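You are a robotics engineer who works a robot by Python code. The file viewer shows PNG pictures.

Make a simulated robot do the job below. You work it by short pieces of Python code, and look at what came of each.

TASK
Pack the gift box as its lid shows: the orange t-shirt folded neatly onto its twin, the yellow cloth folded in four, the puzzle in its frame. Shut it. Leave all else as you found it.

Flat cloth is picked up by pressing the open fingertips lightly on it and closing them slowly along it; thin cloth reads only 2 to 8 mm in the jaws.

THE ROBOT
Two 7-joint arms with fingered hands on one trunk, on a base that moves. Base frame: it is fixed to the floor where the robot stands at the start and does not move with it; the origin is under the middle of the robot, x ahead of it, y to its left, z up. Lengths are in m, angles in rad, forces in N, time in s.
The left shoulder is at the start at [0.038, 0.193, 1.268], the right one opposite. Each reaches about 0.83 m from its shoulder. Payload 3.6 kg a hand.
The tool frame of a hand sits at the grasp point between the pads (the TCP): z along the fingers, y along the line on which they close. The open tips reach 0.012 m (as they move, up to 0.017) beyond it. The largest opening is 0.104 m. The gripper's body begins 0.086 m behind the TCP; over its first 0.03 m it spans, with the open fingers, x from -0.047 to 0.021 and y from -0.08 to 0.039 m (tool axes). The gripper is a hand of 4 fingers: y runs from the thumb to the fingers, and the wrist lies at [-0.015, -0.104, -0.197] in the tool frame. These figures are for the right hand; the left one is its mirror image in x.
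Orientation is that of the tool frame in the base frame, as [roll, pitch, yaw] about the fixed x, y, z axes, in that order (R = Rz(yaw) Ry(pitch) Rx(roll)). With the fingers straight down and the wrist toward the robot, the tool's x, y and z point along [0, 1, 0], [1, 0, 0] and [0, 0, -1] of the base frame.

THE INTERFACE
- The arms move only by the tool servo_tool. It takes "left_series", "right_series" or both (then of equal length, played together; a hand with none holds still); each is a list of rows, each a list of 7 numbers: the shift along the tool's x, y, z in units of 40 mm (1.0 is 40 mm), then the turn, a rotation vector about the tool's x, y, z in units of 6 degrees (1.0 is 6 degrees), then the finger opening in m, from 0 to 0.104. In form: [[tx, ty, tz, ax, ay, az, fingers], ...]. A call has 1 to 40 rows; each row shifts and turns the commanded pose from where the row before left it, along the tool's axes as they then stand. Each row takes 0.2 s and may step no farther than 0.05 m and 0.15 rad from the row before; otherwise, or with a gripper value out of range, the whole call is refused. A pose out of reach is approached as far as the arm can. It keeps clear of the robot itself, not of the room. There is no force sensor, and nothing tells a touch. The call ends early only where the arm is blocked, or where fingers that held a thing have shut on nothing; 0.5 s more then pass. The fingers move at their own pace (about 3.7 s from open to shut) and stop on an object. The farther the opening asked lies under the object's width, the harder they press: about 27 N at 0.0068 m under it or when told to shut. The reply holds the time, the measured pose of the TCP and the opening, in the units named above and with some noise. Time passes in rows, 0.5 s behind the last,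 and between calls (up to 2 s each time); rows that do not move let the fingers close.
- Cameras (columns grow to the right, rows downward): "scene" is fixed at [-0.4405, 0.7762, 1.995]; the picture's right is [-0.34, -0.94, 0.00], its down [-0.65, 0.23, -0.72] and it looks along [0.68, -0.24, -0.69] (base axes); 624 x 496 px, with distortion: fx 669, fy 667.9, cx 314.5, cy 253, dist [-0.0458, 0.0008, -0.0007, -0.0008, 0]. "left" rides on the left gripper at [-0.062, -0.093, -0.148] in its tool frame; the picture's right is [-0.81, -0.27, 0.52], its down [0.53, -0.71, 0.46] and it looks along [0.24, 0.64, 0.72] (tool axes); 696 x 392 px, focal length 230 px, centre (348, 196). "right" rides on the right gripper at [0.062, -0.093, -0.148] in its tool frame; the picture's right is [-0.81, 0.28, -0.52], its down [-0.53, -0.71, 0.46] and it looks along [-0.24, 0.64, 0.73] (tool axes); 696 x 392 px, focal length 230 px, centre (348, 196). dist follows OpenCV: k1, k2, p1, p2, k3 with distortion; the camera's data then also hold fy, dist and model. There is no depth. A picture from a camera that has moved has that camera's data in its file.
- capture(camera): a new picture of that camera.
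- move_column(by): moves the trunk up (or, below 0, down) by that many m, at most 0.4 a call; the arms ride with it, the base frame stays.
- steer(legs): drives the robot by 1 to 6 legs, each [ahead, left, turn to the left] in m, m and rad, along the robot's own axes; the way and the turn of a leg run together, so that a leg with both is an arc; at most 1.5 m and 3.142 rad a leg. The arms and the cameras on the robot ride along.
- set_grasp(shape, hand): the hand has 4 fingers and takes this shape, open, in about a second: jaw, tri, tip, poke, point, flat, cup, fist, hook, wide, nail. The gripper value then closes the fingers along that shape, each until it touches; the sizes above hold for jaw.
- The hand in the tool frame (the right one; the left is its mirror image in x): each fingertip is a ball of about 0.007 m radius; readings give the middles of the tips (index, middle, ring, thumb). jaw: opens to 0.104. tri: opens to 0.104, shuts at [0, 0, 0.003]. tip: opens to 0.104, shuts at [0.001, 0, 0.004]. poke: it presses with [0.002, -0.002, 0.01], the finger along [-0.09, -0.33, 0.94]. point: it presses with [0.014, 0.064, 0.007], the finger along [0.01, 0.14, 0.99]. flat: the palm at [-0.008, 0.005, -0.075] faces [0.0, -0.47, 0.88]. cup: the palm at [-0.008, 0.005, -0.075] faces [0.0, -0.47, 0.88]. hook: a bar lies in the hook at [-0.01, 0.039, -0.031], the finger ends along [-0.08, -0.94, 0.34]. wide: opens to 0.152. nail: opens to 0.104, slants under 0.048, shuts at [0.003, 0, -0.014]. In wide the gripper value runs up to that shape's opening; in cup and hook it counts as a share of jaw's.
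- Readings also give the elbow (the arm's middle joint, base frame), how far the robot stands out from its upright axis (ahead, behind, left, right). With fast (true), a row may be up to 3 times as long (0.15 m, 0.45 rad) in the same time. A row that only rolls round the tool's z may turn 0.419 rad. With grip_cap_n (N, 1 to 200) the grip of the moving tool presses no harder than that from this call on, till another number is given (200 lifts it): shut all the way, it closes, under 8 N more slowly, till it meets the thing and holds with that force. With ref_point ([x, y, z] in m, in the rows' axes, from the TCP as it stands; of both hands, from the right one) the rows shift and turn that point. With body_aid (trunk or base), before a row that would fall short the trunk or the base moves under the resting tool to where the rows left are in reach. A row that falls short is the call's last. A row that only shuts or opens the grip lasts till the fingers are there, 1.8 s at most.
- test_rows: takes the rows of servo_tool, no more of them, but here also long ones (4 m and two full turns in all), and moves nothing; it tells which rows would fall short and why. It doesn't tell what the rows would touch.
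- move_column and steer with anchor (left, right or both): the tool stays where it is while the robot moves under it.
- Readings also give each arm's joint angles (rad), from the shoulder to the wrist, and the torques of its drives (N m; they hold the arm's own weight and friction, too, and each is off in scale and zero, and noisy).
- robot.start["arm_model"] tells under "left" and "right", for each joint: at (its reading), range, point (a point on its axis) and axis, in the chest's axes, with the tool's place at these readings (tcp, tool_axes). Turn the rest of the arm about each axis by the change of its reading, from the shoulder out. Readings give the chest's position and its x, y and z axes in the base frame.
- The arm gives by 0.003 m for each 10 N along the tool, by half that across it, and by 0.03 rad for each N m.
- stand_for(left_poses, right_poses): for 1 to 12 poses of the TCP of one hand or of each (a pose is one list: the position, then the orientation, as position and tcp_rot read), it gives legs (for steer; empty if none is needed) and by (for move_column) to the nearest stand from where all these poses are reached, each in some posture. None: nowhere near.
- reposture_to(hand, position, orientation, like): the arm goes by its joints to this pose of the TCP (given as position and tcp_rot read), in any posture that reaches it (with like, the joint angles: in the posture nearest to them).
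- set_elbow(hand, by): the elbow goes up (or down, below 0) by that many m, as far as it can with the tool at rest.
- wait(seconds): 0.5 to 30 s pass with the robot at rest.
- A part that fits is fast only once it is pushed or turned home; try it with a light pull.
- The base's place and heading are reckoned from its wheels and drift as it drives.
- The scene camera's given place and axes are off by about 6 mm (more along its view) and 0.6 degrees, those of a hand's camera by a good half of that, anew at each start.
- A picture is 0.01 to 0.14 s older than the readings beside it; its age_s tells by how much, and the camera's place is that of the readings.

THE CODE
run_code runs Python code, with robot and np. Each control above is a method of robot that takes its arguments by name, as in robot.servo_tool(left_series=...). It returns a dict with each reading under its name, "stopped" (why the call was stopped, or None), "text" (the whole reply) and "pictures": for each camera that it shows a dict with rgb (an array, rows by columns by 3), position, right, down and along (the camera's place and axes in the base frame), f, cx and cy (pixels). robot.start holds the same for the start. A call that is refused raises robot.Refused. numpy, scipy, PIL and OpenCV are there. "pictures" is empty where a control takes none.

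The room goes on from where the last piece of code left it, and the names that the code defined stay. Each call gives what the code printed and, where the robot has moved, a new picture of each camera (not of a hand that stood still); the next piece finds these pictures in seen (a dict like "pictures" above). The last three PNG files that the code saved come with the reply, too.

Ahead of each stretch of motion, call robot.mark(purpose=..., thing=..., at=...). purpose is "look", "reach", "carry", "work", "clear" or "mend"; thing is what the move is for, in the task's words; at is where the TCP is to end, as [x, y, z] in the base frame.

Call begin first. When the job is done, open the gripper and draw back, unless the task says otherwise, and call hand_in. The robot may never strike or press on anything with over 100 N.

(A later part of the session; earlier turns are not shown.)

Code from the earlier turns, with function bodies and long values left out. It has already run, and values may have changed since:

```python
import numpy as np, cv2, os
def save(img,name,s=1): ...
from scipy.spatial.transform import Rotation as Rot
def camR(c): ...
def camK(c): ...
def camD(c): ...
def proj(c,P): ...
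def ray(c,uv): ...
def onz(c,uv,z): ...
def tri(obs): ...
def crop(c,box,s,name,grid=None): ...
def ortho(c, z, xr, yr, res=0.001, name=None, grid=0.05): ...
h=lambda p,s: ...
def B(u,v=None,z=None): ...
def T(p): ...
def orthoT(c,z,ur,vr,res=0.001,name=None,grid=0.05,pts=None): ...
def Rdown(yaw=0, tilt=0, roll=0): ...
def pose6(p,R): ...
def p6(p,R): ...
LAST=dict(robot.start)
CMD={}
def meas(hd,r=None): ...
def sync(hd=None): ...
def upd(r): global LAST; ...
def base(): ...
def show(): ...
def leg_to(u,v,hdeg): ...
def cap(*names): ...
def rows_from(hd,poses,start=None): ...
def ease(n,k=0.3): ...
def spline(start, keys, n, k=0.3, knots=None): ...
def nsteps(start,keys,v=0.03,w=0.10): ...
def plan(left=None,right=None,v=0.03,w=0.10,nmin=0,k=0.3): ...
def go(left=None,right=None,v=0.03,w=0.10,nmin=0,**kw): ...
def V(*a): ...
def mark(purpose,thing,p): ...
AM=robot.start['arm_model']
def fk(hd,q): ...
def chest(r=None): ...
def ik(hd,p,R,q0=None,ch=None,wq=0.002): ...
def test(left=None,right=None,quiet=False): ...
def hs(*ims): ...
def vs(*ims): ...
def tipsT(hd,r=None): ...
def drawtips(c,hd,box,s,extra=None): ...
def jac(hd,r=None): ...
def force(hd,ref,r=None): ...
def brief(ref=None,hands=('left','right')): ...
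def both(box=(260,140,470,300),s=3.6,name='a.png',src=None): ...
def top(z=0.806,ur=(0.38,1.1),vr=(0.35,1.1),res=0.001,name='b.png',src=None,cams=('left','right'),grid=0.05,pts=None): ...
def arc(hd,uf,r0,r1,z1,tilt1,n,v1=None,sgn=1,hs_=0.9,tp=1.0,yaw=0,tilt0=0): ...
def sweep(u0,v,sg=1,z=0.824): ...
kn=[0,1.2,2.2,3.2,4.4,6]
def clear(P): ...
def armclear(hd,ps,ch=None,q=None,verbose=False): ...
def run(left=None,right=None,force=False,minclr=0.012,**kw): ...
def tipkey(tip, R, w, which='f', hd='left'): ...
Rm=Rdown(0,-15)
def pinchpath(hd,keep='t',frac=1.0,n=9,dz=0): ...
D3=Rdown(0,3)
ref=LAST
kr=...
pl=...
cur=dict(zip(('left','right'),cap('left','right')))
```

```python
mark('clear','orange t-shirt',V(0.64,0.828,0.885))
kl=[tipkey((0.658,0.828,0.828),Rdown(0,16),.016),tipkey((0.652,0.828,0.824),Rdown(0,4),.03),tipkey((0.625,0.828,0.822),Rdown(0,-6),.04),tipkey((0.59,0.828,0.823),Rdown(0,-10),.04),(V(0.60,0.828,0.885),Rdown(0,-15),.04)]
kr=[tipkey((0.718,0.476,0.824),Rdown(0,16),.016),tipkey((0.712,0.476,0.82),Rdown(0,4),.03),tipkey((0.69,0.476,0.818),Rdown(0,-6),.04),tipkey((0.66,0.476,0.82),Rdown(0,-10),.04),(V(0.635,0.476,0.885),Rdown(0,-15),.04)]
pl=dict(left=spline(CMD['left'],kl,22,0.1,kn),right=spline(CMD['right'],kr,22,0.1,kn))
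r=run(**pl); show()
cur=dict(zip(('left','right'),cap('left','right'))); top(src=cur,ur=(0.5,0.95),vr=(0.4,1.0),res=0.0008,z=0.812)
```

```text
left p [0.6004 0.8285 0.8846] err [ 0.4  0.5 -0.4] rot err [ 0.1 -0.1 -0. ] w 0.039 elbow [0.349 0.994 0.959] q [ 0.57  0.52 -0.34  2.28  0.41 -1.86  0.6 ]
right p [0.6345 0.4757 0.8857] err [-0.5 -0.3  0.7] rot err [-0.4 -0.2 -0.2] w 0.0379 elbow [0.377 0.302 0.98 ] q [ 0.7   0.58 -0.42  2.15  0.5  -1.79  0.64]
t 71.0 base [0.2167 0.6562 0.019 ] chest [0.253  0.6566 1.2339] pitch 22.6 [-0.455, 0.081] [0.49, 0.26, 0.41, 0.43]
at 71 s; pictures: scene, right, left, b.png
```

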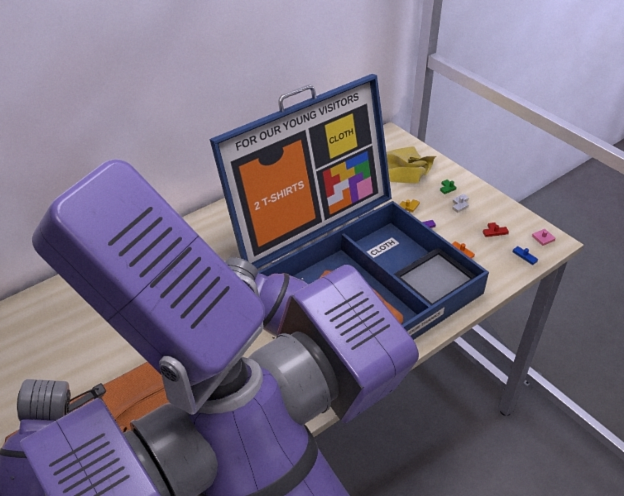

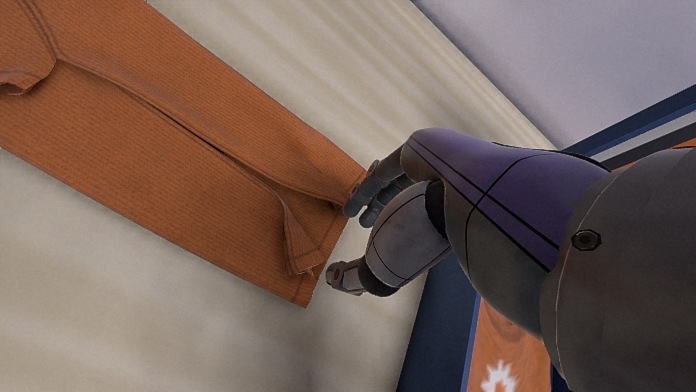

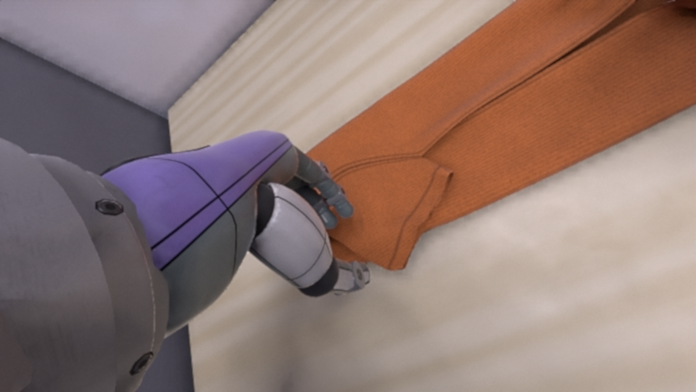

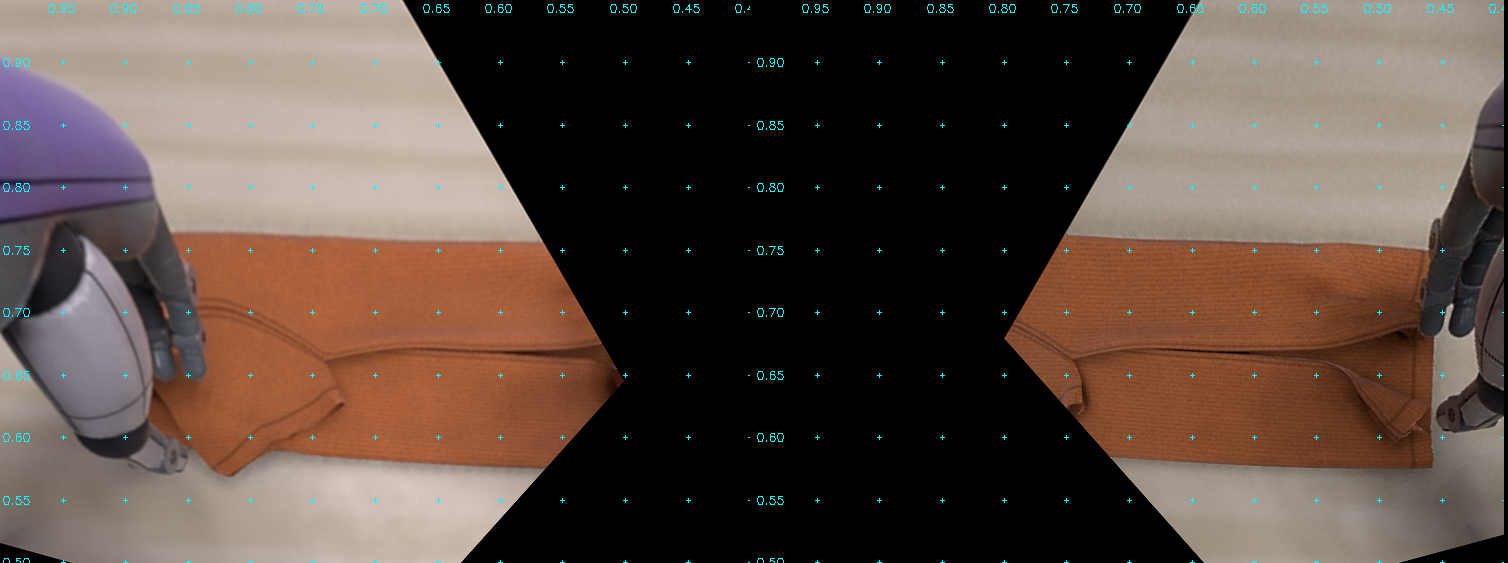

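```python
mark('work','orange t-shirt',V(0.70,0.812,0.826))
go(left=[tipkey((0.69,0.812,0.85),Rm,.04),tipkey((0.70,0.812,0.817),Rm,.04)],right=[tipkey((0.588,0.488,0.85),Rm,.04),tipkey((0.584,0.488,0.819),Rm,.04)],v=0.022)
go(left=[tipkey((0.73,0.812,0.817),Rm,.04),tipkey((0.733,0.812,0.83),Rm,.04)],right=[tipkey((0.615,0.482,0.8175),Rm,.04),tipkey((0.66,0.472,0.818),Rm,.04),tipkey((0.668,0.472,0.835),Rm,.04)],v=0.012)
go(left=[(V(0.69,0.81,0.875),Rm,.04)],right=[(V(0.645,0.48,0.88),Rm,.04)],v=0.02)
cur=dict(zip(('left','right'),cap('left','right'))); top(src=cur,ur=(0.5,0.95),vr=(0.4,1.0),res=0.0008,z=0.812)
```

```text
at 76 s; pictures: scene, right, left, b.png
```

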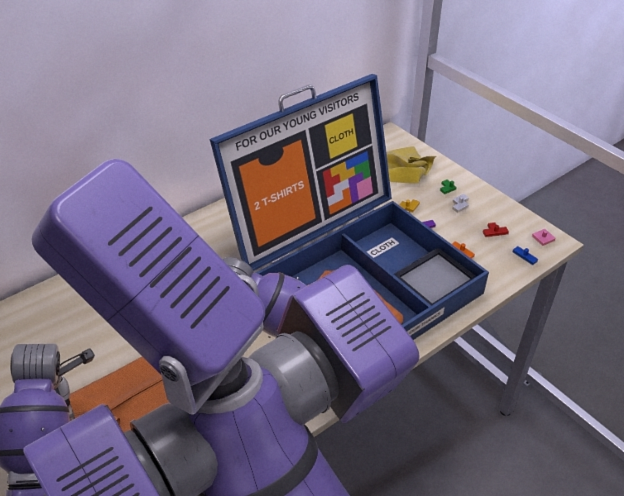

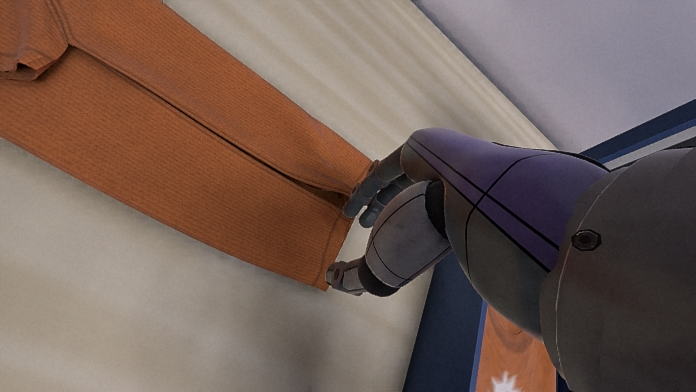

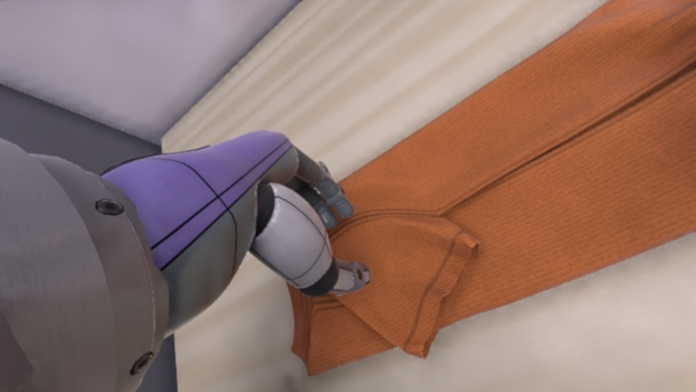

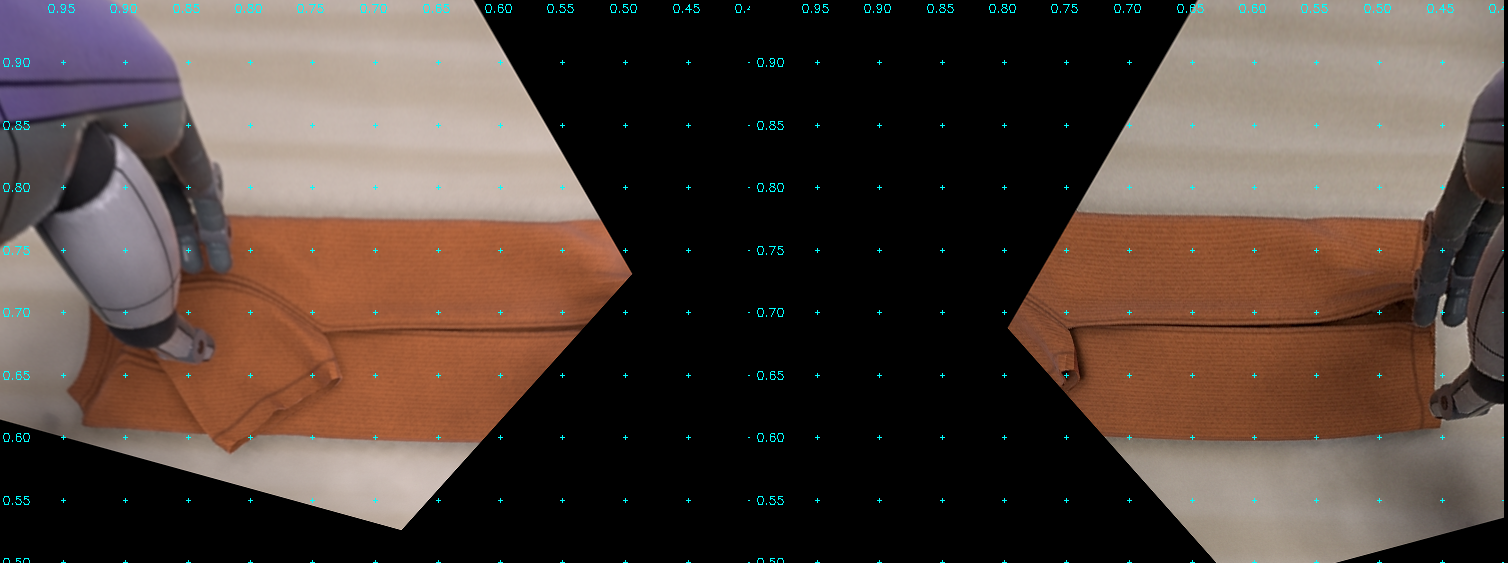

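```python
RL=Rdown(-90,2); RR=Rdown(90,2)
pl=plan(left=[(V(0.752,0.53,0.875),Rdown(-80,2),.045),(V(0.752,0.495,0.835),RL,.045)],right=[(V(0.628,0.49,0.875),Rdown(80,2),.045),(V(0.628,0.495,0.835),RR,.045)],w=0.13)
test(**pl)
def foldkeys(u,yaw,sg):
    return [(V(u,0.495,0.811),Rdown(yaw,2),0),(V(u,0.55,0.91),Rdown(yaw,sg*5),0),(V(u,0.70,0.98),Rdown(yaw,sg*12),0),(V(u,0.85,0.91),Rdown(yaw,sg*20),0),(V(u,0.90,0.835),Rdown(yaw,sg*20),0)]
al=pl['left'][1::3]+spline(pl['left'][-1],foldkeys(0.752,-90,1),10,0); ar=pl['right'][1::3]+spline(pl['right'][-1],foldkeys(0.628,90,-1),10,0)
test(left=al,right=ar)
print(armclear('left',al,verbose=True),armclear('right',ar,verbose=True))
```

```text
TEST: every row is in reach
TEST: every row is in reach
left [0.695 0.795 0.875] q [ 0.83  0.38 -0.44  1.9   0.39 -1.74  0.48] e 0.0000 elb [0.42  0.952 0.971] clr 0.110 0
left [0.713 0.739 0.875] q [ 0.9   0.31 -0.52  1.8   0.45 -1.63  0.32] e 0.0000 elb [0.44  0.929 0.975] clr 0.114 0
left [0.733 0.67  0.875] q [ 0.99  0.21 -0.6   1.64  0.56 -1.48  0.06] e 0.0000 elb [0.465 0.897 0.985] clr 0.124 0
left [0.746 0.605 0.875] q [ 1.08  0.1  -0.66  1.44  0.7  -1.36 -0.26] e 0.0000 elb [0.488 0.862 1.   ] clr 0.139 0
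left [0.752 0.545 0.875] q [ 1.18 -0.03 -0.69  1.18  0.87 -1.29 -0.64] e 0.0000 elb [0.508 0.82  1.023] clr 0.162 0
left [0.752 0.505 0.85 ] q [ 1.27 -0.17 -0.69  0.84  0.96 -1.23 -0.97] e 0.0000 elb [0.52  0.776 1.05 ] clr 0.153 5
left [0.752 0.503 0.828] q [ 1.29 -0.21 -0.67  0.68  1.01 -1.18 -1.12] e 0.0000 elb [0.521 0.765 1.057] clr 0.130 5
left [0.752 0.536 0.892] q [ 1.26 -0.08 -0.64  1.02  1.03 -1.36 -0.97] e 0.0000 elb [0.523 0.807 1.045] clr 0.184 0
left [0.752 0.574 0.93 ] q [ 1.25  0.02 -0.58  1.19  1.1  -1.47 -0.92] e 0.0000 elb [0.524 0.839 1.041] clr 0.180 0
left [0.752 0.624 0.959] q [ 1.24  0.13 -0.51  1.31  1.18 -1.56 -0.92] e 0.0000 elb [0.522 0.875 1.04 ] clr 0.179 0
left [0.752 0.678 0.978] q [ 1.22  0.23 -0.42  1.37  1.28 -1.63 -0.95] e 0.0000 elb [0.516 0.908 1.04 ] clr 0.179 0
left [0.752 0.729 0.977] q [ 1.19  0.32 -0.34  1.36  1.36 -1.67 -1.04] e 0.0000 elb [0.505 0.937 1.037] clr 0.176 0
left [0.752 0.78  0.957] q [ 1.14  0.39 -0.27  1.29  1.43 -1.69 -1.18] e 0.0000 elb [0.491 0.961 1.033] clr 0.172 0
left [0.752 0.829 0.927] q [ 1.12  0.45 -0.22  1.15  1.48 -1.71 -1.36] e 0.0000 elb [0.482 0.978 1.033] clr 0.172 0
left [0.752 0.868 0.89 ] q [ 1.13  0.47 -0.2   0.95  1.49 -1.72 -1.56] e 0.0000 elb [0.482 0.986 1.039] clr 0.162 5
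left [0.752 0.9   0.835] q [ 1.22  0.46 -0.24  0.57  1.45 -1.69 -1.85] e 0.0001 elb [0.5   0.98  1.057] clr 0.107 5
right [0.643 0.48  0.88 ] q [ 0.71  0.59 -0.43  2.11  0.53 -1.72  0.58] e 0.0000 elb [0.379 0.3   0.983] clr 0.065 0
right [0.638 0.481 0.88 ] q [ 0.67  0.67 -0.4   2.13  0.68 -1.56  0.34] e 0.0000 elb [0.365 0.28  0.991] clr 0.080 0
right [0.633 0.484 0.879] q [ 0.63  0.74 -0.36  2.09  0.92 -1.4  -0.05] e 0.0000 elb [0.354 0.262 1.003] clr 0.089 1
right [0.629 0.487 0.877] q [ 0.64  0.76 -0.35  2.01  1.17 -1.35 -0.49] e 0.0000 elb [0.355 0.256 1.008] clr 0.090 1
right [0.628 0.491 0.873] q [ 0.7   0.74 -0.37  1.89  1.36 -1.41 -0.89] e 0.0000 elb [0.368 0.261 1.009] clr 0.086 1
right [0.628 0.494 0.844] q [ 0.72  0.7  -0.43  1.78  1.37 -1.42 -1.06] e 0.0000 elb [0.374 0.271 1.003] clr 0.074 1
right [0.628 0.502 0.827] q [ 0.74  0.67 -0.47  1.75  1.32 -1.42 -1.08] e 0.0000 elb [0.38  0.28  0.998] clr 0.066 1
right [0.628 0.532 0.885] q [ 0.86  0.64 -0.51  1.89  1.28 -1.55 -0.85] e 0.0000 elb [0.409 0.29  1.006] clr 0.074 0
right [0.628 0.568 0.925] q [ 0.98  0.55 -0.58  1.95  1.23 -1.66 -0.67] e 0.0000 elb [0.443 0.314 1.012] clr 0.074 0
right [0.628 0.618 0.956] q [ 1.1   0.41 -0.66  1.95  1.17 -1.74 -0.51] e 0.0000 elb [0.479 0.355 1.02 ] clr 0.085 0
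right [0.628 0.673 0.977] q [ 1.21  0.25 -0.75  1.88  1.11 -1.8  -0.4 ] e 0.0000 elb [0.509 0.405 1.032] clr 0.113 0
right [0.628 0.725 0.977] q [ 1.27  0.11 -0.85  1.77  1.03 -1.8  -0.34] e 0.0000 elb [0.524 0.452 1.043] clr 0.147 0
right [0.628 0.778 0.958] q [ 1.31 -0.03 -0.94  1.6   0.94 -1.75 -0.33] e 0.0000 elb [0.528 0.498 1.051] clr 0.183 0
right [0.628 0.827 0.928] q [ 1.32 -0.18 -1.03  1.37  0.87 -1.66 -0.35] e 0.0000 elb [0.523 0.543 1.059] clr 0.198 0
right [0.628 0.868 0.891] q [ 1.33 -0.31 -1.09  1.12  0.82 -1.54 -0.4 ] e 0.0000 elb [0.512 0.583 1.066] clr 0.205 0
right [0.628 0.9   0.835] q [ 1.51 -0.38 -1.54  0.83  1.23 -1.15 -0.37] e 0.0027 elb [0.523 0.607 1.107] clr 0.156 5
((np.float64(0.107), 5, array([0.752, 0.9  , 0.835])), np.float64(0.0001)) ((np.float64(0.065), 0, array([0.643, 0.48 , 0.88 ])), np.float64(0.0027))
at 76 s; pictures: scene
```

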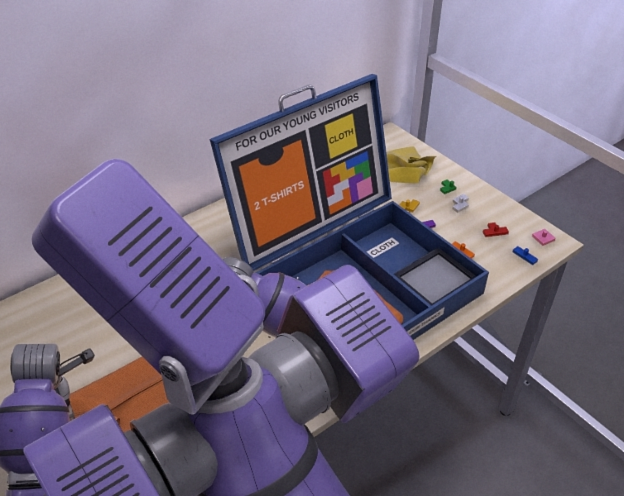

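```python
mark('reach','orange t-shirt',V(0.752,0.495,0.835))
run(**pl); show()
cur=dict(zip(('left','right'),cap('left','right'))); top(src=cur,ur=(0.56,0.82),vr=(0.40,0.68),res=0.0004,z=0.811,grid=0.02,pts=np.r_[tipsT('left'),tipsT('right')])
```

```text
left p [0.7522 0.4956 0.8345] err [ 0.2  0.6 -0.5] rot err [-0.1 -0.1  0. ] w 0.0437 elbow [0.537 0.775 1.077] q [ 1.4  -0.16 -1.    0.67  1.31 -1.07 -1.05]
right p [0.6283 0.4946 0.835 ] err [ 0.3 -0.4 -0. ] rot err [-0.1  0.  -0. ] w 0.0431 elbow [0.38  0.264 1.011] q [ 0.76  0.74 -0.51  1.75  1.41 -1.37 -1.1 ]
t 80.6 base [0.2167 0.6562 0.019 ] chest [0.2527 0.6568 1.2349] pitch 22.5 [-0.455, 0.081] [0.6, 0.26, 0.26, 0.47]
at 81 s; pictures: scene, right, left, b.png
```

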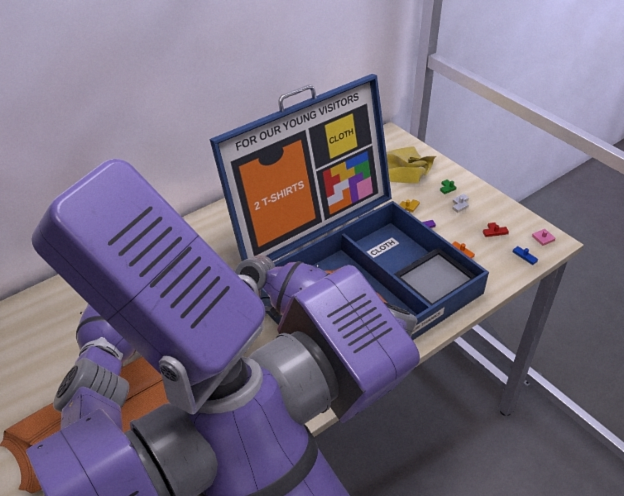

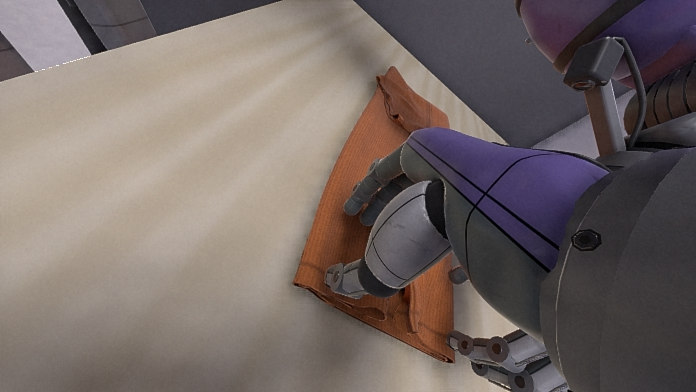

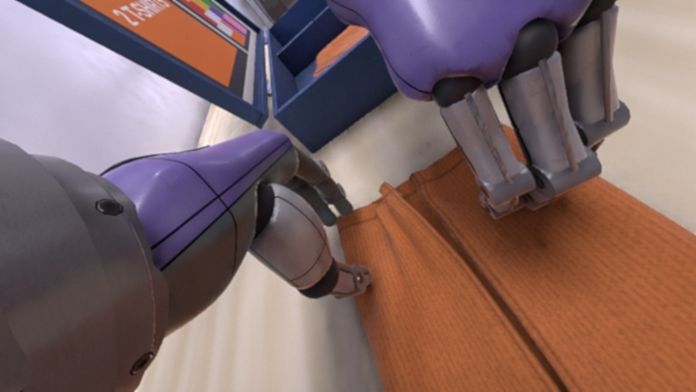

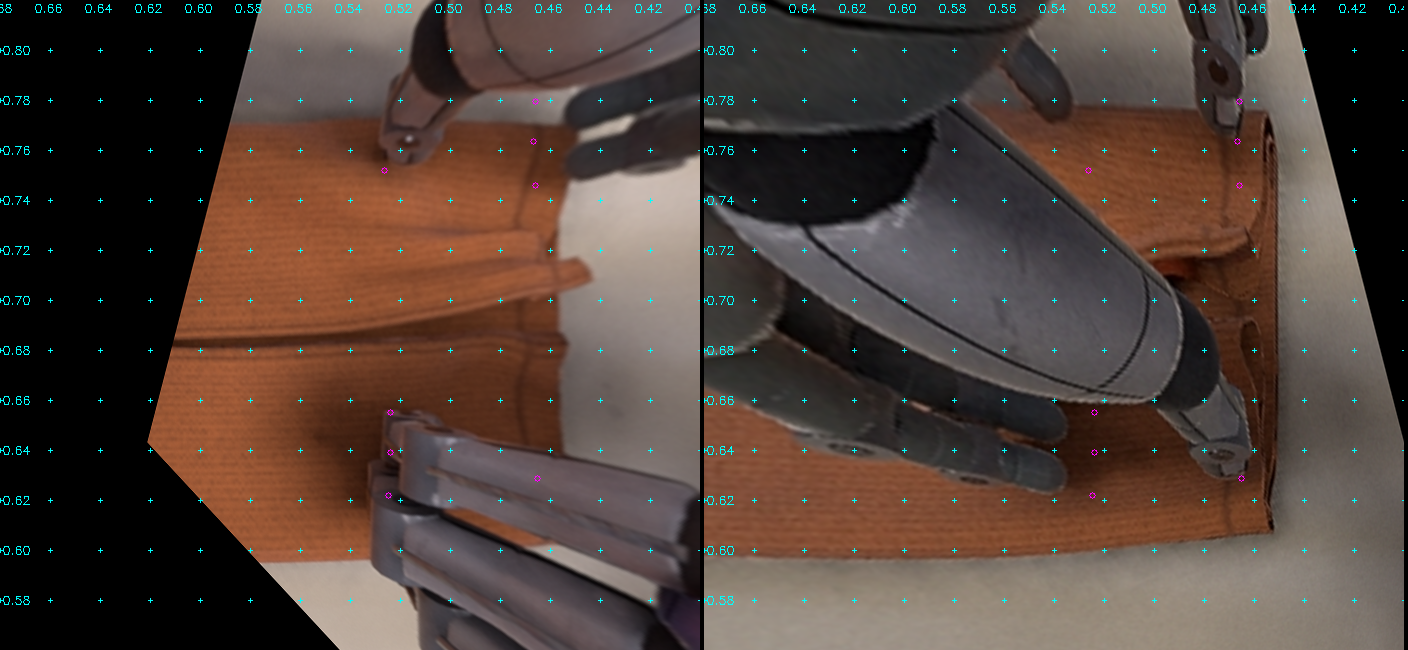

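```python
go(left=[(V(0.751,0.494,0.824),RL,.045)],right=[(V(0.627,0.495,0.824),RR,.045)],v=0.008); ref=LAST
go(left=[(V(0.751,0.494,0.8115),RL,.045)],right=[(V(0.627,0.495,0.8115),RR,.045)],v=0.005); brief(ref)
mark('work','orange t-shirt',V(0.751,0.494,0.8115))
run(left=pinchpath('left','c',n=10,dz=-0.001),right=pinchpath('right','c',n=10,dz=-0.001)); brief(ref)
print(LAST['left_fingertips'],LAST['right_fingertips'])
cur=dict(zip(('left','right'),cap('left','right'))); both(src=cur)
```

```text
left [0.7518 0.4934 0.8152] err [ 0.8 -0.6  3.7] w 0.045 F [ 0.4 -2.6  5.8] tipz [0.8048 0.8046 0.8084 0.8042]
right [0.6268 0.4945 0.8157] err [-0.2 -0.5  4.2] w 0.0449 F [ 0.8 -0.   6.8] tipz [0.805  0.8058 0.8094 0.8049]
left [0.7525 0.4929 0.8148] err [ 1.5 -1.1  4.3] w 0.0085 F [ 1.8 -4.1  4.7] tipz [0.8043 0.8052 0.8084 0.8079]
right [0.6268 0.4956 0.8141] err [-0.2  0.6  3.6] w 0.0107 F [0.2 2.  4.5] tipz [0.8041 0.8056 0.8067 0.8066]
[[-0.0072, 0.0128, 0.004], [0.0102, 0.0112, 0.0031], [0.0272, 0.0084, -0.0002], [-0.003, -0.0031, -0.0002]] [[0.0025, 0.0128, 0.0035], [-0.0108, 0.0129, 0.002], [-0.0284, 0.0093, 0.0008], [-0.0001, -0.0049, 0.0003]]
at 87 s; pictures: scene, right, left, a.png
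```

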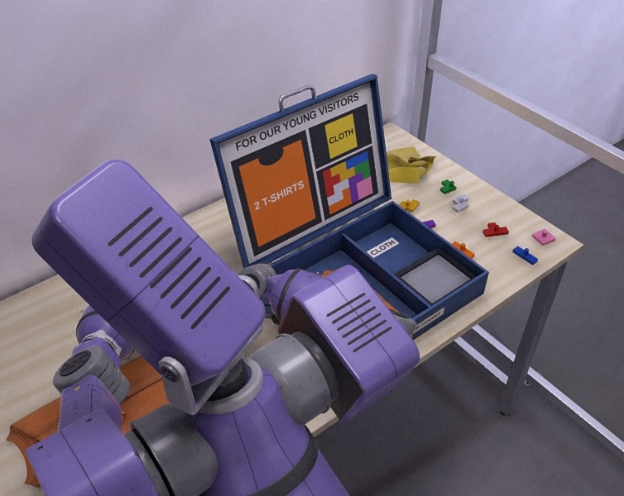

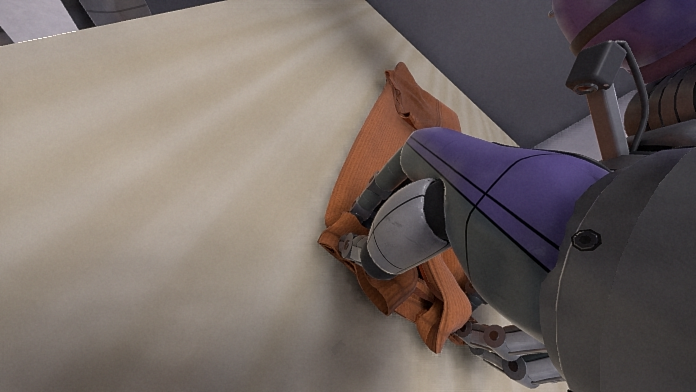

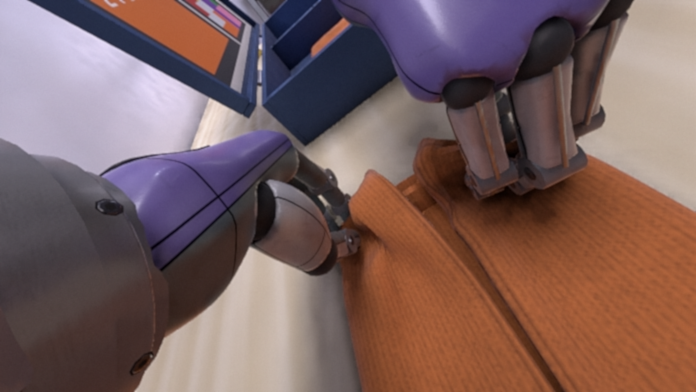

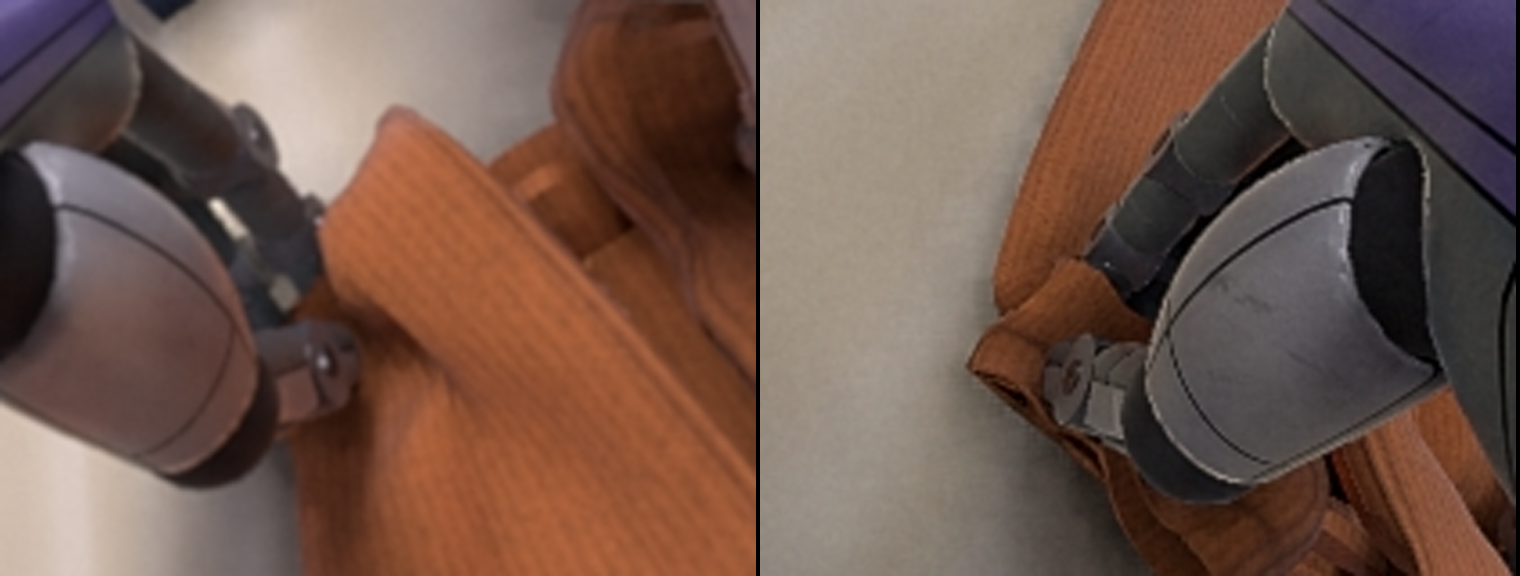

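```python
def fk_(u0,u1,yaw,t1): return [(V(u0,0.503,0.845),Rdown(yaw,2),0),(V(u0,0.56,0.925),Rdown(yaw,2+t1*.2),0),(V((u0+u1)/2,0.675,0.972),Rdown(yaw,t1*.5),0),(V(u1,0.795,0.925),Rdown(yaw,t1*.9),0),(V(u1,0.855,0.842),Rdown(yaw,t1),0)]
mark('work','orange t-shirt',V(0.753,0.855,0.842))
go(left=fk_(0.751,0.753,-90,20),right=fk_(0.627,0.629,90,-15),v=0.025); show()
cur=dict(zip(('left','right'),cap('left','right'))); top(src=cur,ur=(0.52,0.86),vr=(0.6,1.02),res=0.0006,z=0.814,grid=0.02)
```

```text
left p [0.753  0.8545 0.8418] err [-0.  -0.5 -0.2] rot err [ 0.3 -0.1  0. ] w 0.0028 elbow [0.492 1.019 1.083] q [ 1.34  0.66 -1.09  0.82  2.19 -1.34 -1.76]
right p [0.629  0.8545 0.8399] err [ 0.  -0.5 -2.1] rot err [ 0.1 -0.2  0.2] w 0.0059 elbow [0.542 0.535 1.087] q [ 1.48 -0.14 -1.49  1.17  1.18 -1.14 -0.3 ]
t 93.5 base [0.2167 0.6562 0.019 ] chest [0.2529 0.6566 1.2341] pitch 22.6 [-0.455, 0.081] [0.59, 0.26, 0.46, 0.26]
at 94 s; pictures: scene, right, left, b.png
```

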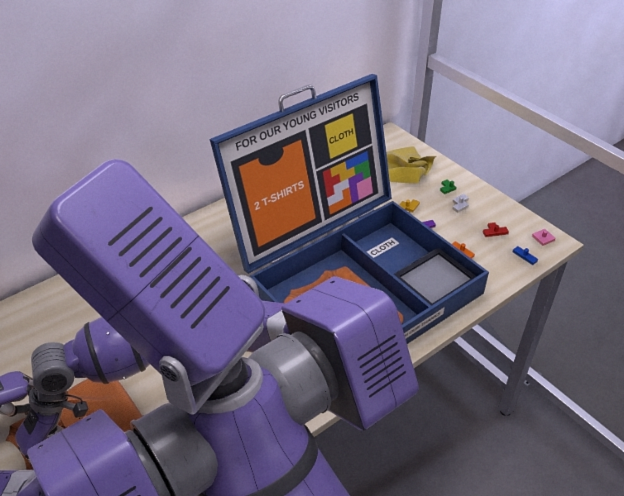

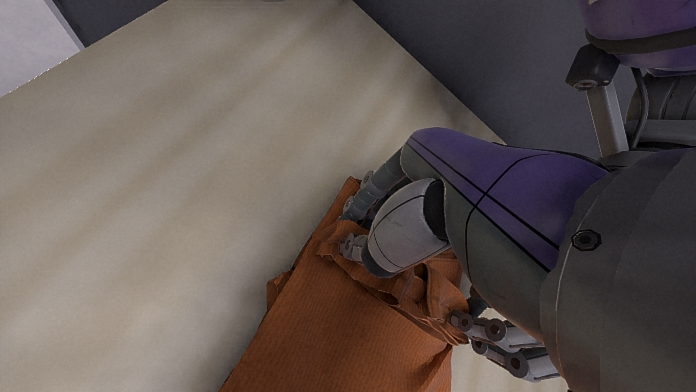

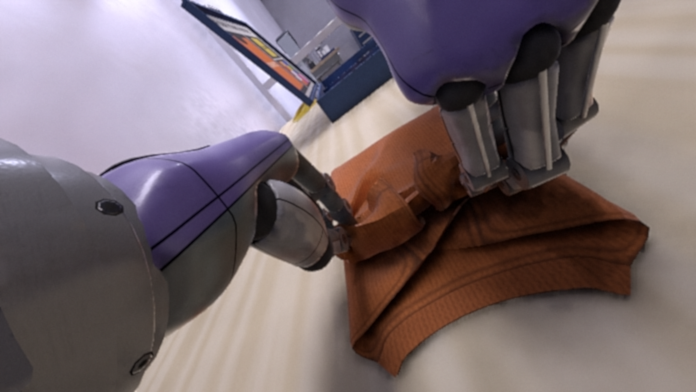

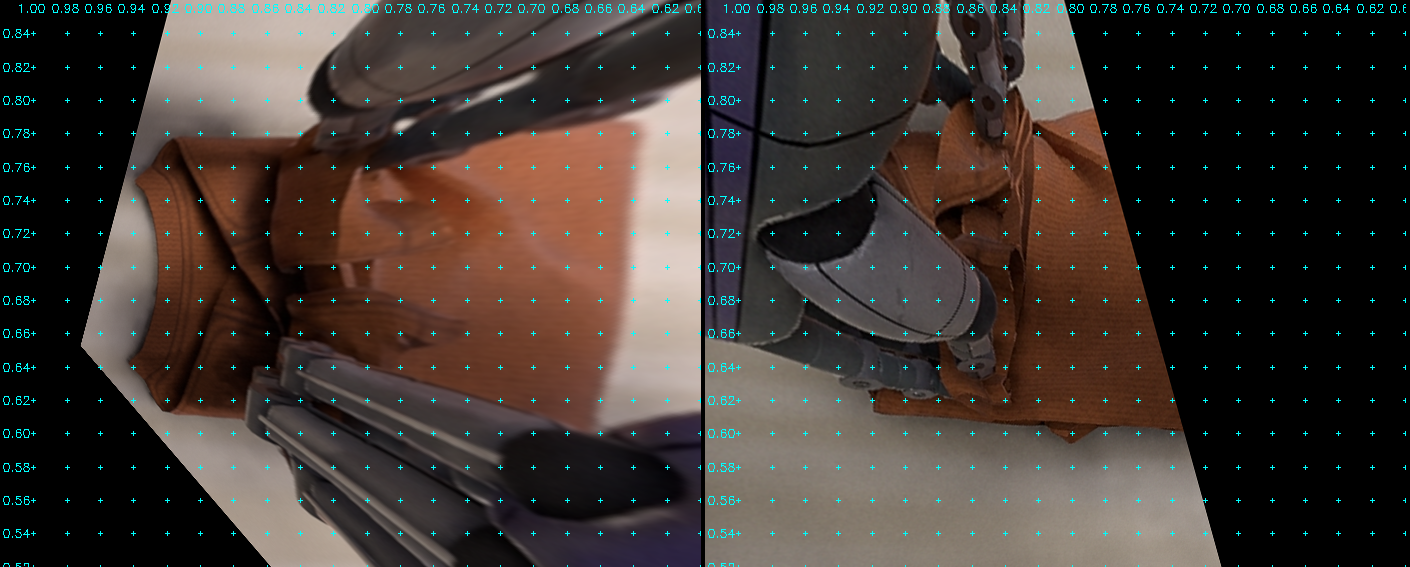

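```python
mark('clear','orange t-shirt',V(0.745,0.93,0.90))
kl=[tipkey((0.752,0.848,0.835),Rdown(-90,14),.018),tipkey((0.748,0.85,0.831),Rdown(-90,2),.034),tipkey((0.745,0.88,0.829),Rdown(-90,-8),.042),tipkey((0.745,0.925,0.828),Rdown(-90,-10),.045),(V(0.745,0.93,0.90),Rdown(-90,-5),.045)]
kr=[tipkey((0.63,0.85,0.835),Rdown(90,-10),.018,'t'),tipkey((0.634,0.852,0.831),Rdown(90,0),.034,'t'),tipkey((0.636,0.88,0.829),Rdown(90,8),.042,'t'),tipkey((0.636,0.925,0.828),Rdown(90,10),.045,'t'),(V(0.62,0.90,0.90),Rdown(90,8),.045)]
pl=dict(left=spline(CMD['left'],kl,24,0.1,kn),right=spline(CMD['right'],kr,24,0.1,kn))
r=run(**pl); show()
cur=dict(zip(('left','right'),cap('left','right'))); top(src=cur,ur=(0.52,0.86),vr=(0.6,1.02),res=0.0006,z=0.818,grid=0.02)
```

```text
left p [0.7451 0.9307 0.8996] err [ 0.1  0.7 -0.4] rot err [0. 0. 0.] w 0.044 elbow [0.478 1.07  1.144] q [ 1.54  0.87 -1.25  1.18  1.88 -1.33 -1.39]
right p [0.6201 0.8996 0.8984] err [ 0.1 -0.4 -1.6] rot err [-0.  -0.1 -0. ] w 0.0442 elbow [0.551 0.492 1.089] q [ 1.5   0.   -1.47  1.4   1.29 -0.82 -0.28]
t 98.8 base [0.2167 0.6562 0.019 ] chest [0.2529 0.6566 1.2341] pitch 22.6 [-0.455, 0.081] [0.58, 0.26, 0.49, 0.26]
at 99 s; pictures: scene, right, left, b.png
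```

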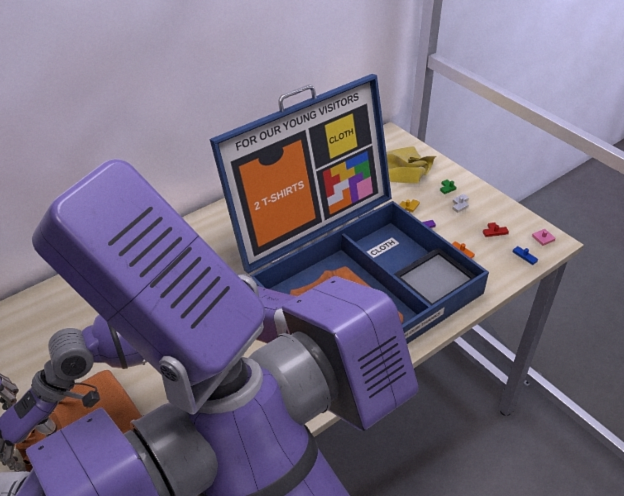

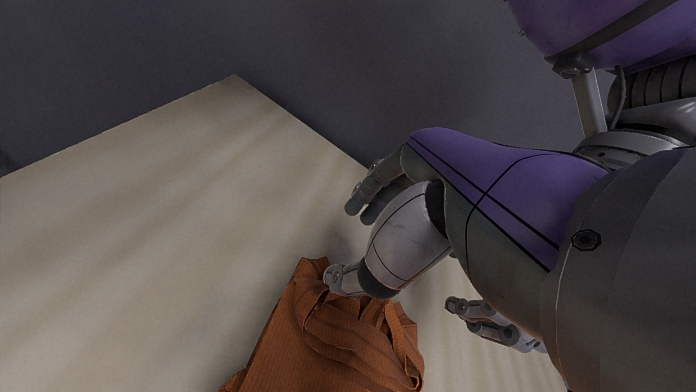

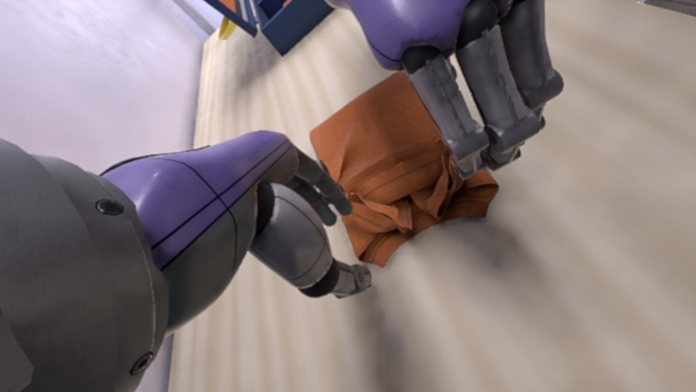

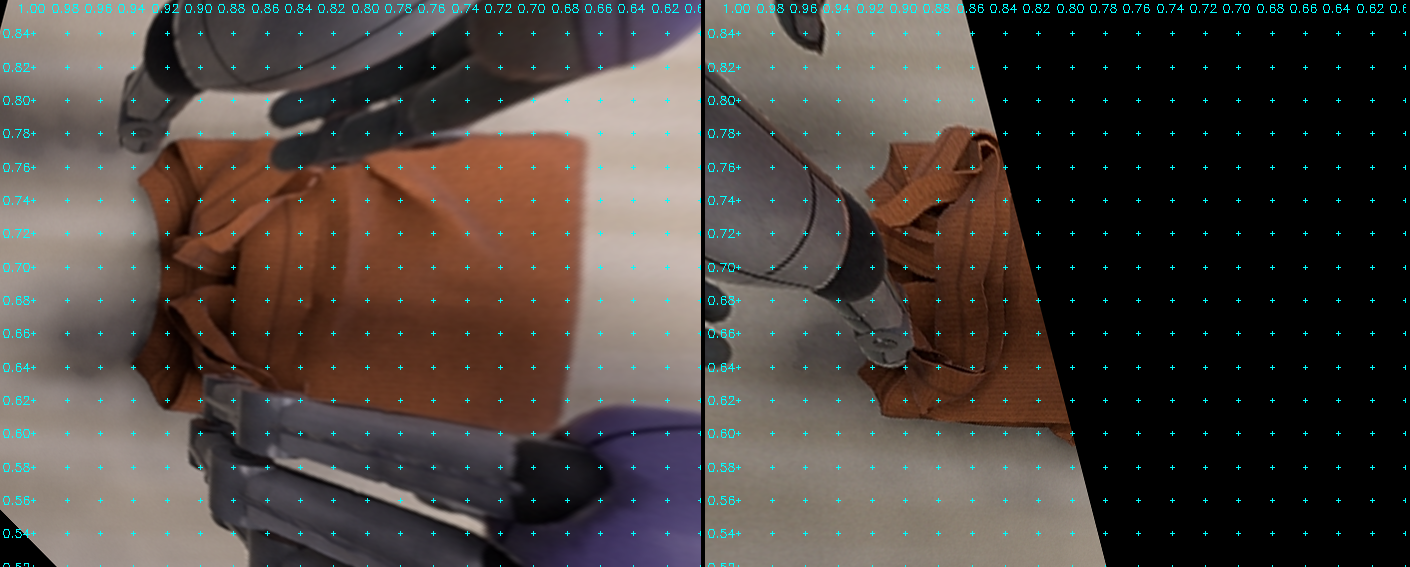

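```python
save(hs(crop(cur['left'],(300,90,510,280),4,None),crop(cur['right'],(230,230,450,392),3.4,None)),'a.png')
crop(seen['scene'],(0,350,170,496),5,'b.png');
```

```text
at 99 s; pictures: a.png, b.png
```

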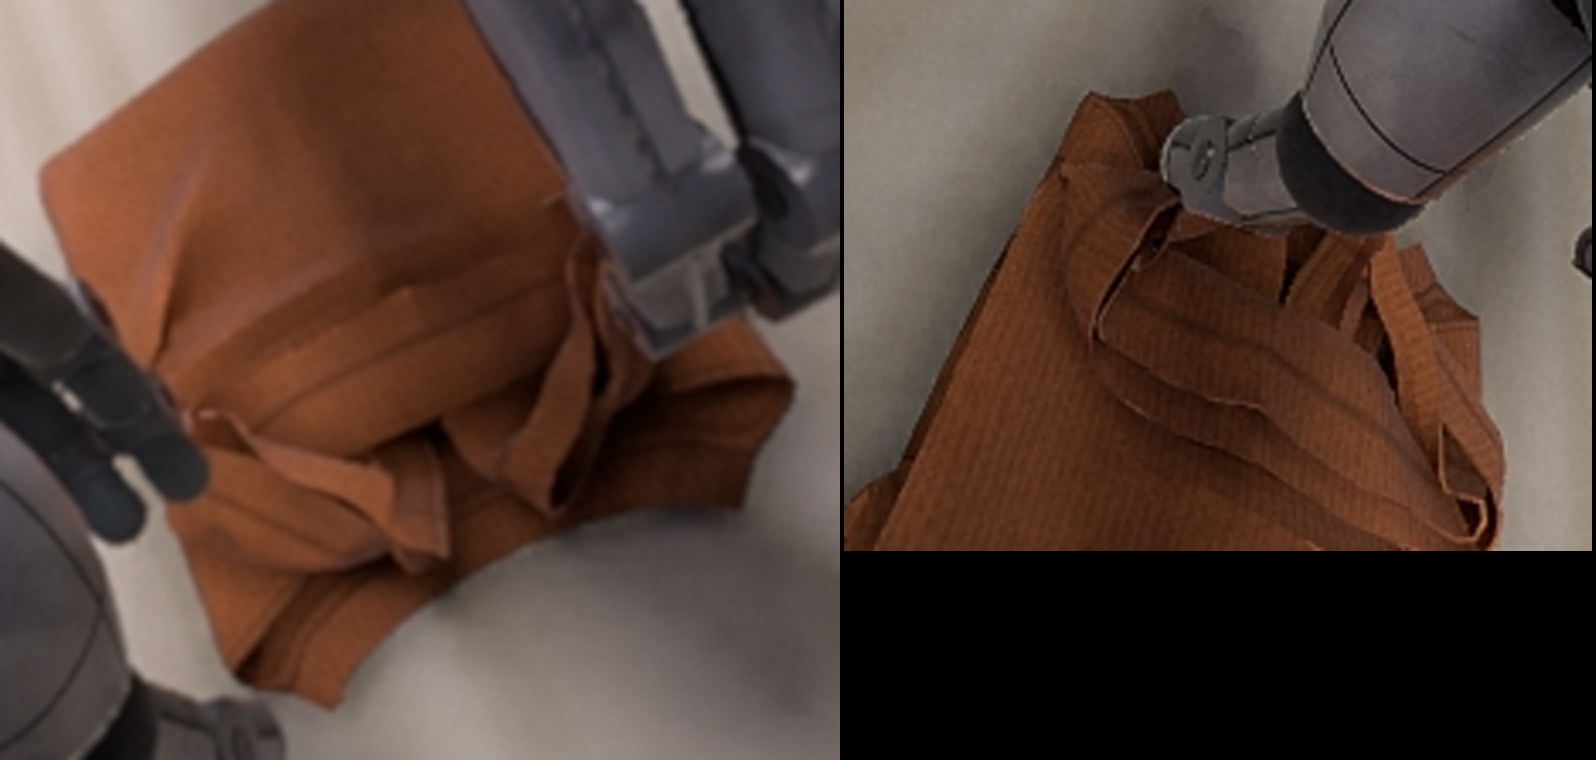

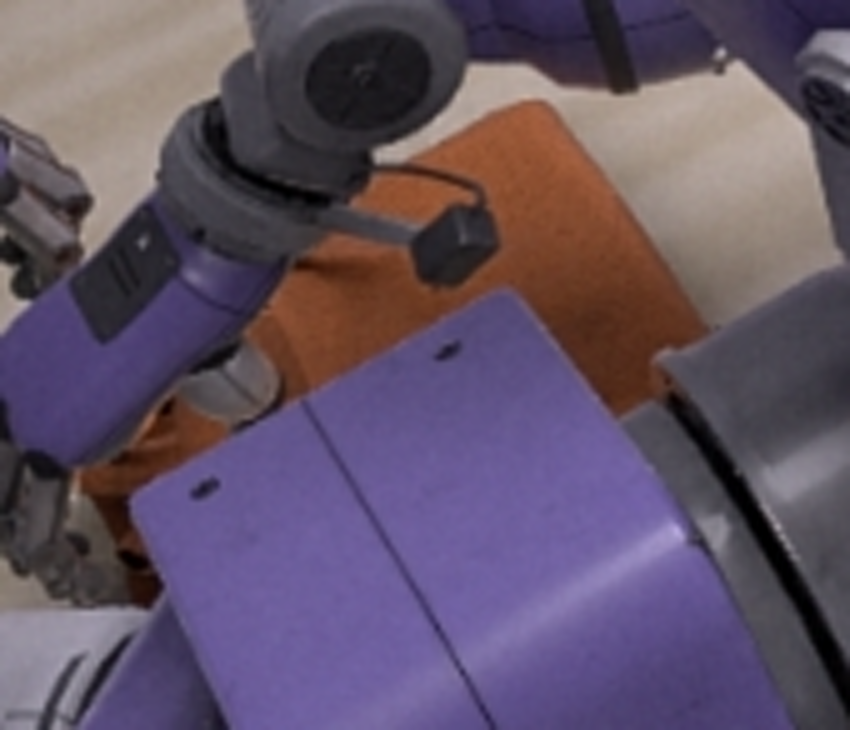

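```python
Lc,Rc,Sc=cur['left'],cur['right'],seen['scene']
for k,o in {'notch':[(Lc,(402.3,162.2)),(Rc,(353.6,349.8))],'creaseFar':[(Lc,(310.5,131)),(Sc,(107,370))],'shoulderF':[(Lc,(357,256)),(Rc,(418,323))],'collarN':[(Lc,(486,216.5)),(Rc,(326,256.5))],'slvtip':[(Rc,(219,391))]*2}.items():
    try: p,r=tri(o); print(k,T(p),r)
    except Exception as e: pass
def Rh(yaw,tilt,roll=0):
    return Rdown(yaw,tilt)@Rot.from_euler('y',roll,degrees=True).as_matrix()
def iks(hd,p,R,ch=None,n=30,seed=0):
    rng=np.random.default_rng(seed); rg=np.array(AM[hd]['range']); out=[]
    for i in range(n):
        q0=rng.uniform(rg[:,0],rg[:,1]); q0[:4]=[0.8,0.5,-0.5,1.7]
        q,e,J=ik(hd,p,R,q0,ch,wq=0.0005)
        if e<0.002 and not any(np.abs(q-o[0]).max()<0.8 for o in out): out.append((q,J[3],J[6]))
    return out
for tilt in (-45,-25):
  for hd,p,R in (('left',V(0.755,0.69,0.82),Rh(-110,tilt)),('right',V(0.625,0.695,0.82),Rh(-70,tilt))):
    for o in iks(hd,p,R,n=12): print(tilt,hd,o[0].round(2),o[1].round(3),o[2].round(3))
```

```text
notch [0.6782 0.8483 0.8377] [-2.6763 -0.1998 -1.5317 -1.1371]
creaseFar [0.7636 0.705  0.8421] [ 0.588   0.0284 -0.1945 -0.7794]
shoulderF [0.7771 0.9112 0.8166] [-1.0613 -0.1572 -0.8775 -0.4857]
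collarN [0.6397 0.9378 0.8056] [-1.2997  0.1548 -1.1075 -1.4367]
slvtip [0.5507 0.7843 1.0687] [ 0. -0.  0. -0.]
-45 left [ 1.08 -0.38 -0.17  0.95  2.83  1.71  1.56] [0.477 0.729 1.023] [0.749 0.63  0.979]
-45 left [ 1.08 -0.38 -0.17  0.95 -0.32 -1.71 -1.59] [0.477 0.728 1.023] [0.749 0.63  0.979]
-45 left [ 1.53  0.04 -1.46  0.95 -2.1   1.47  2.17] [0.557 0.832 1.097] [0.749 0.63  0.979]
-45 left [ 1.56  0.04 -1.54  0.95  1.12 -1.43 -0.96] [0.56  0.833 1.105] [0.749 0.63  0.979]
-45 right [ 0.73 -0.03 -0.51  1.69 -2.84  1.96 -1.31] [0.398 0.487 0.941] [0.631 0.635 0.979]
-45 right [ 1.41  0.42 -1.49  1.69  1.14 -1.37  2.48] [0.524 0.363 1.072] [0.631 0.635 0.979]
-45 right [ 1.36  0.41 -1.42  1.69 -2.04  1.42 -0.68] [0.518 0.364 1.061] [0.631 0.635 0.979]
-45 right [ 0.69 -0.12 -0.42  1.69  0.17 -1.99  1.72] [0.386 0.512 0.939] [0.631 0.635 0.979]
-25 left [ 1.12 -0.38  0.13  0.99 -0.17 -1.76 -1.78] [0.487 0.736 1.028] [0.769 0.685 0.989]
-25 left [ 1.45  0.17 -1.23  0.99 -1.92  1.4   1.96] [0.549 0.875 1.082] [0.769 0.685 0.989]
-25 left [ 1.54  0.19 -1.42  0.99  1.38 -1.31 -1.16] [0.558 0.88  1.103] [0.769 0.685 0.989]
-25 right [ 0.6  -0.37 -0.42  1.65  2.64  1.99 -1.62] [0.356 0.589 0.952] [0.611 0.69  0.989]
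-25 right [ 1.06  0.13 -1.07  1.65 -2.64  1.99 -0.83] [0.474 0.449 0.988] [0.611 0.69  0.989]
-25 right [ 1.36  0.22 -1.44  1.65  0.87 -1.77  2.59] [0.528 0.422 1.052] [0.611 0.69  0.989]
-25 right [ 0.6  -0.38 -0.41  1.65 -0.51 -1.98  1.51] [0.355 0.591 0.952] [0.611 0.69  0.989]
at 99 s; pictures: none, as the robot has not moved
```

```python
mark('work','orange t-shirt',V(0.683,0.95,0.835))
Rb=Rdown(-90,-15)
go(left=[(V(0.73,0.89,0.90),Rdown(-90,-10),.04),tipkey((0.69,0.81,0.875),Rb,.04),tipkey((0.683,0.80,0.834),Rb,.04)],right=[(V(0.55,0.76,0.905),Rdown(70,0),.045),(V(0.53,0.66,0.90),Rdown(25,-10),.045)],v=0.03,w=0.12)
go(left=[tipkey((0.683,0.83,0.831),Rb,.04),tipkey((0.683,0.88,0.829),Rb,.04),tipkey((0.683,0.925,0.826),Rb,.04),tipkey((0.685,0.935,0.86),Rb,.04)],v=0.012)
go(left=[(V(0.72,0.93,0.91),Rb,.04)],v=0.02)
cur=dict(zip(('left','right'),cap('left','right'))); top(src=cur,ur=(0.52,0.86),vr=(0.6,1.02),res=0.0006,z=0.822,grid=0.02)
crop(cur['left'],(300,110,560,320),4,'a.png');
```

```text
at 109 s; pictures: scene, right, left, b.png, a.png
```

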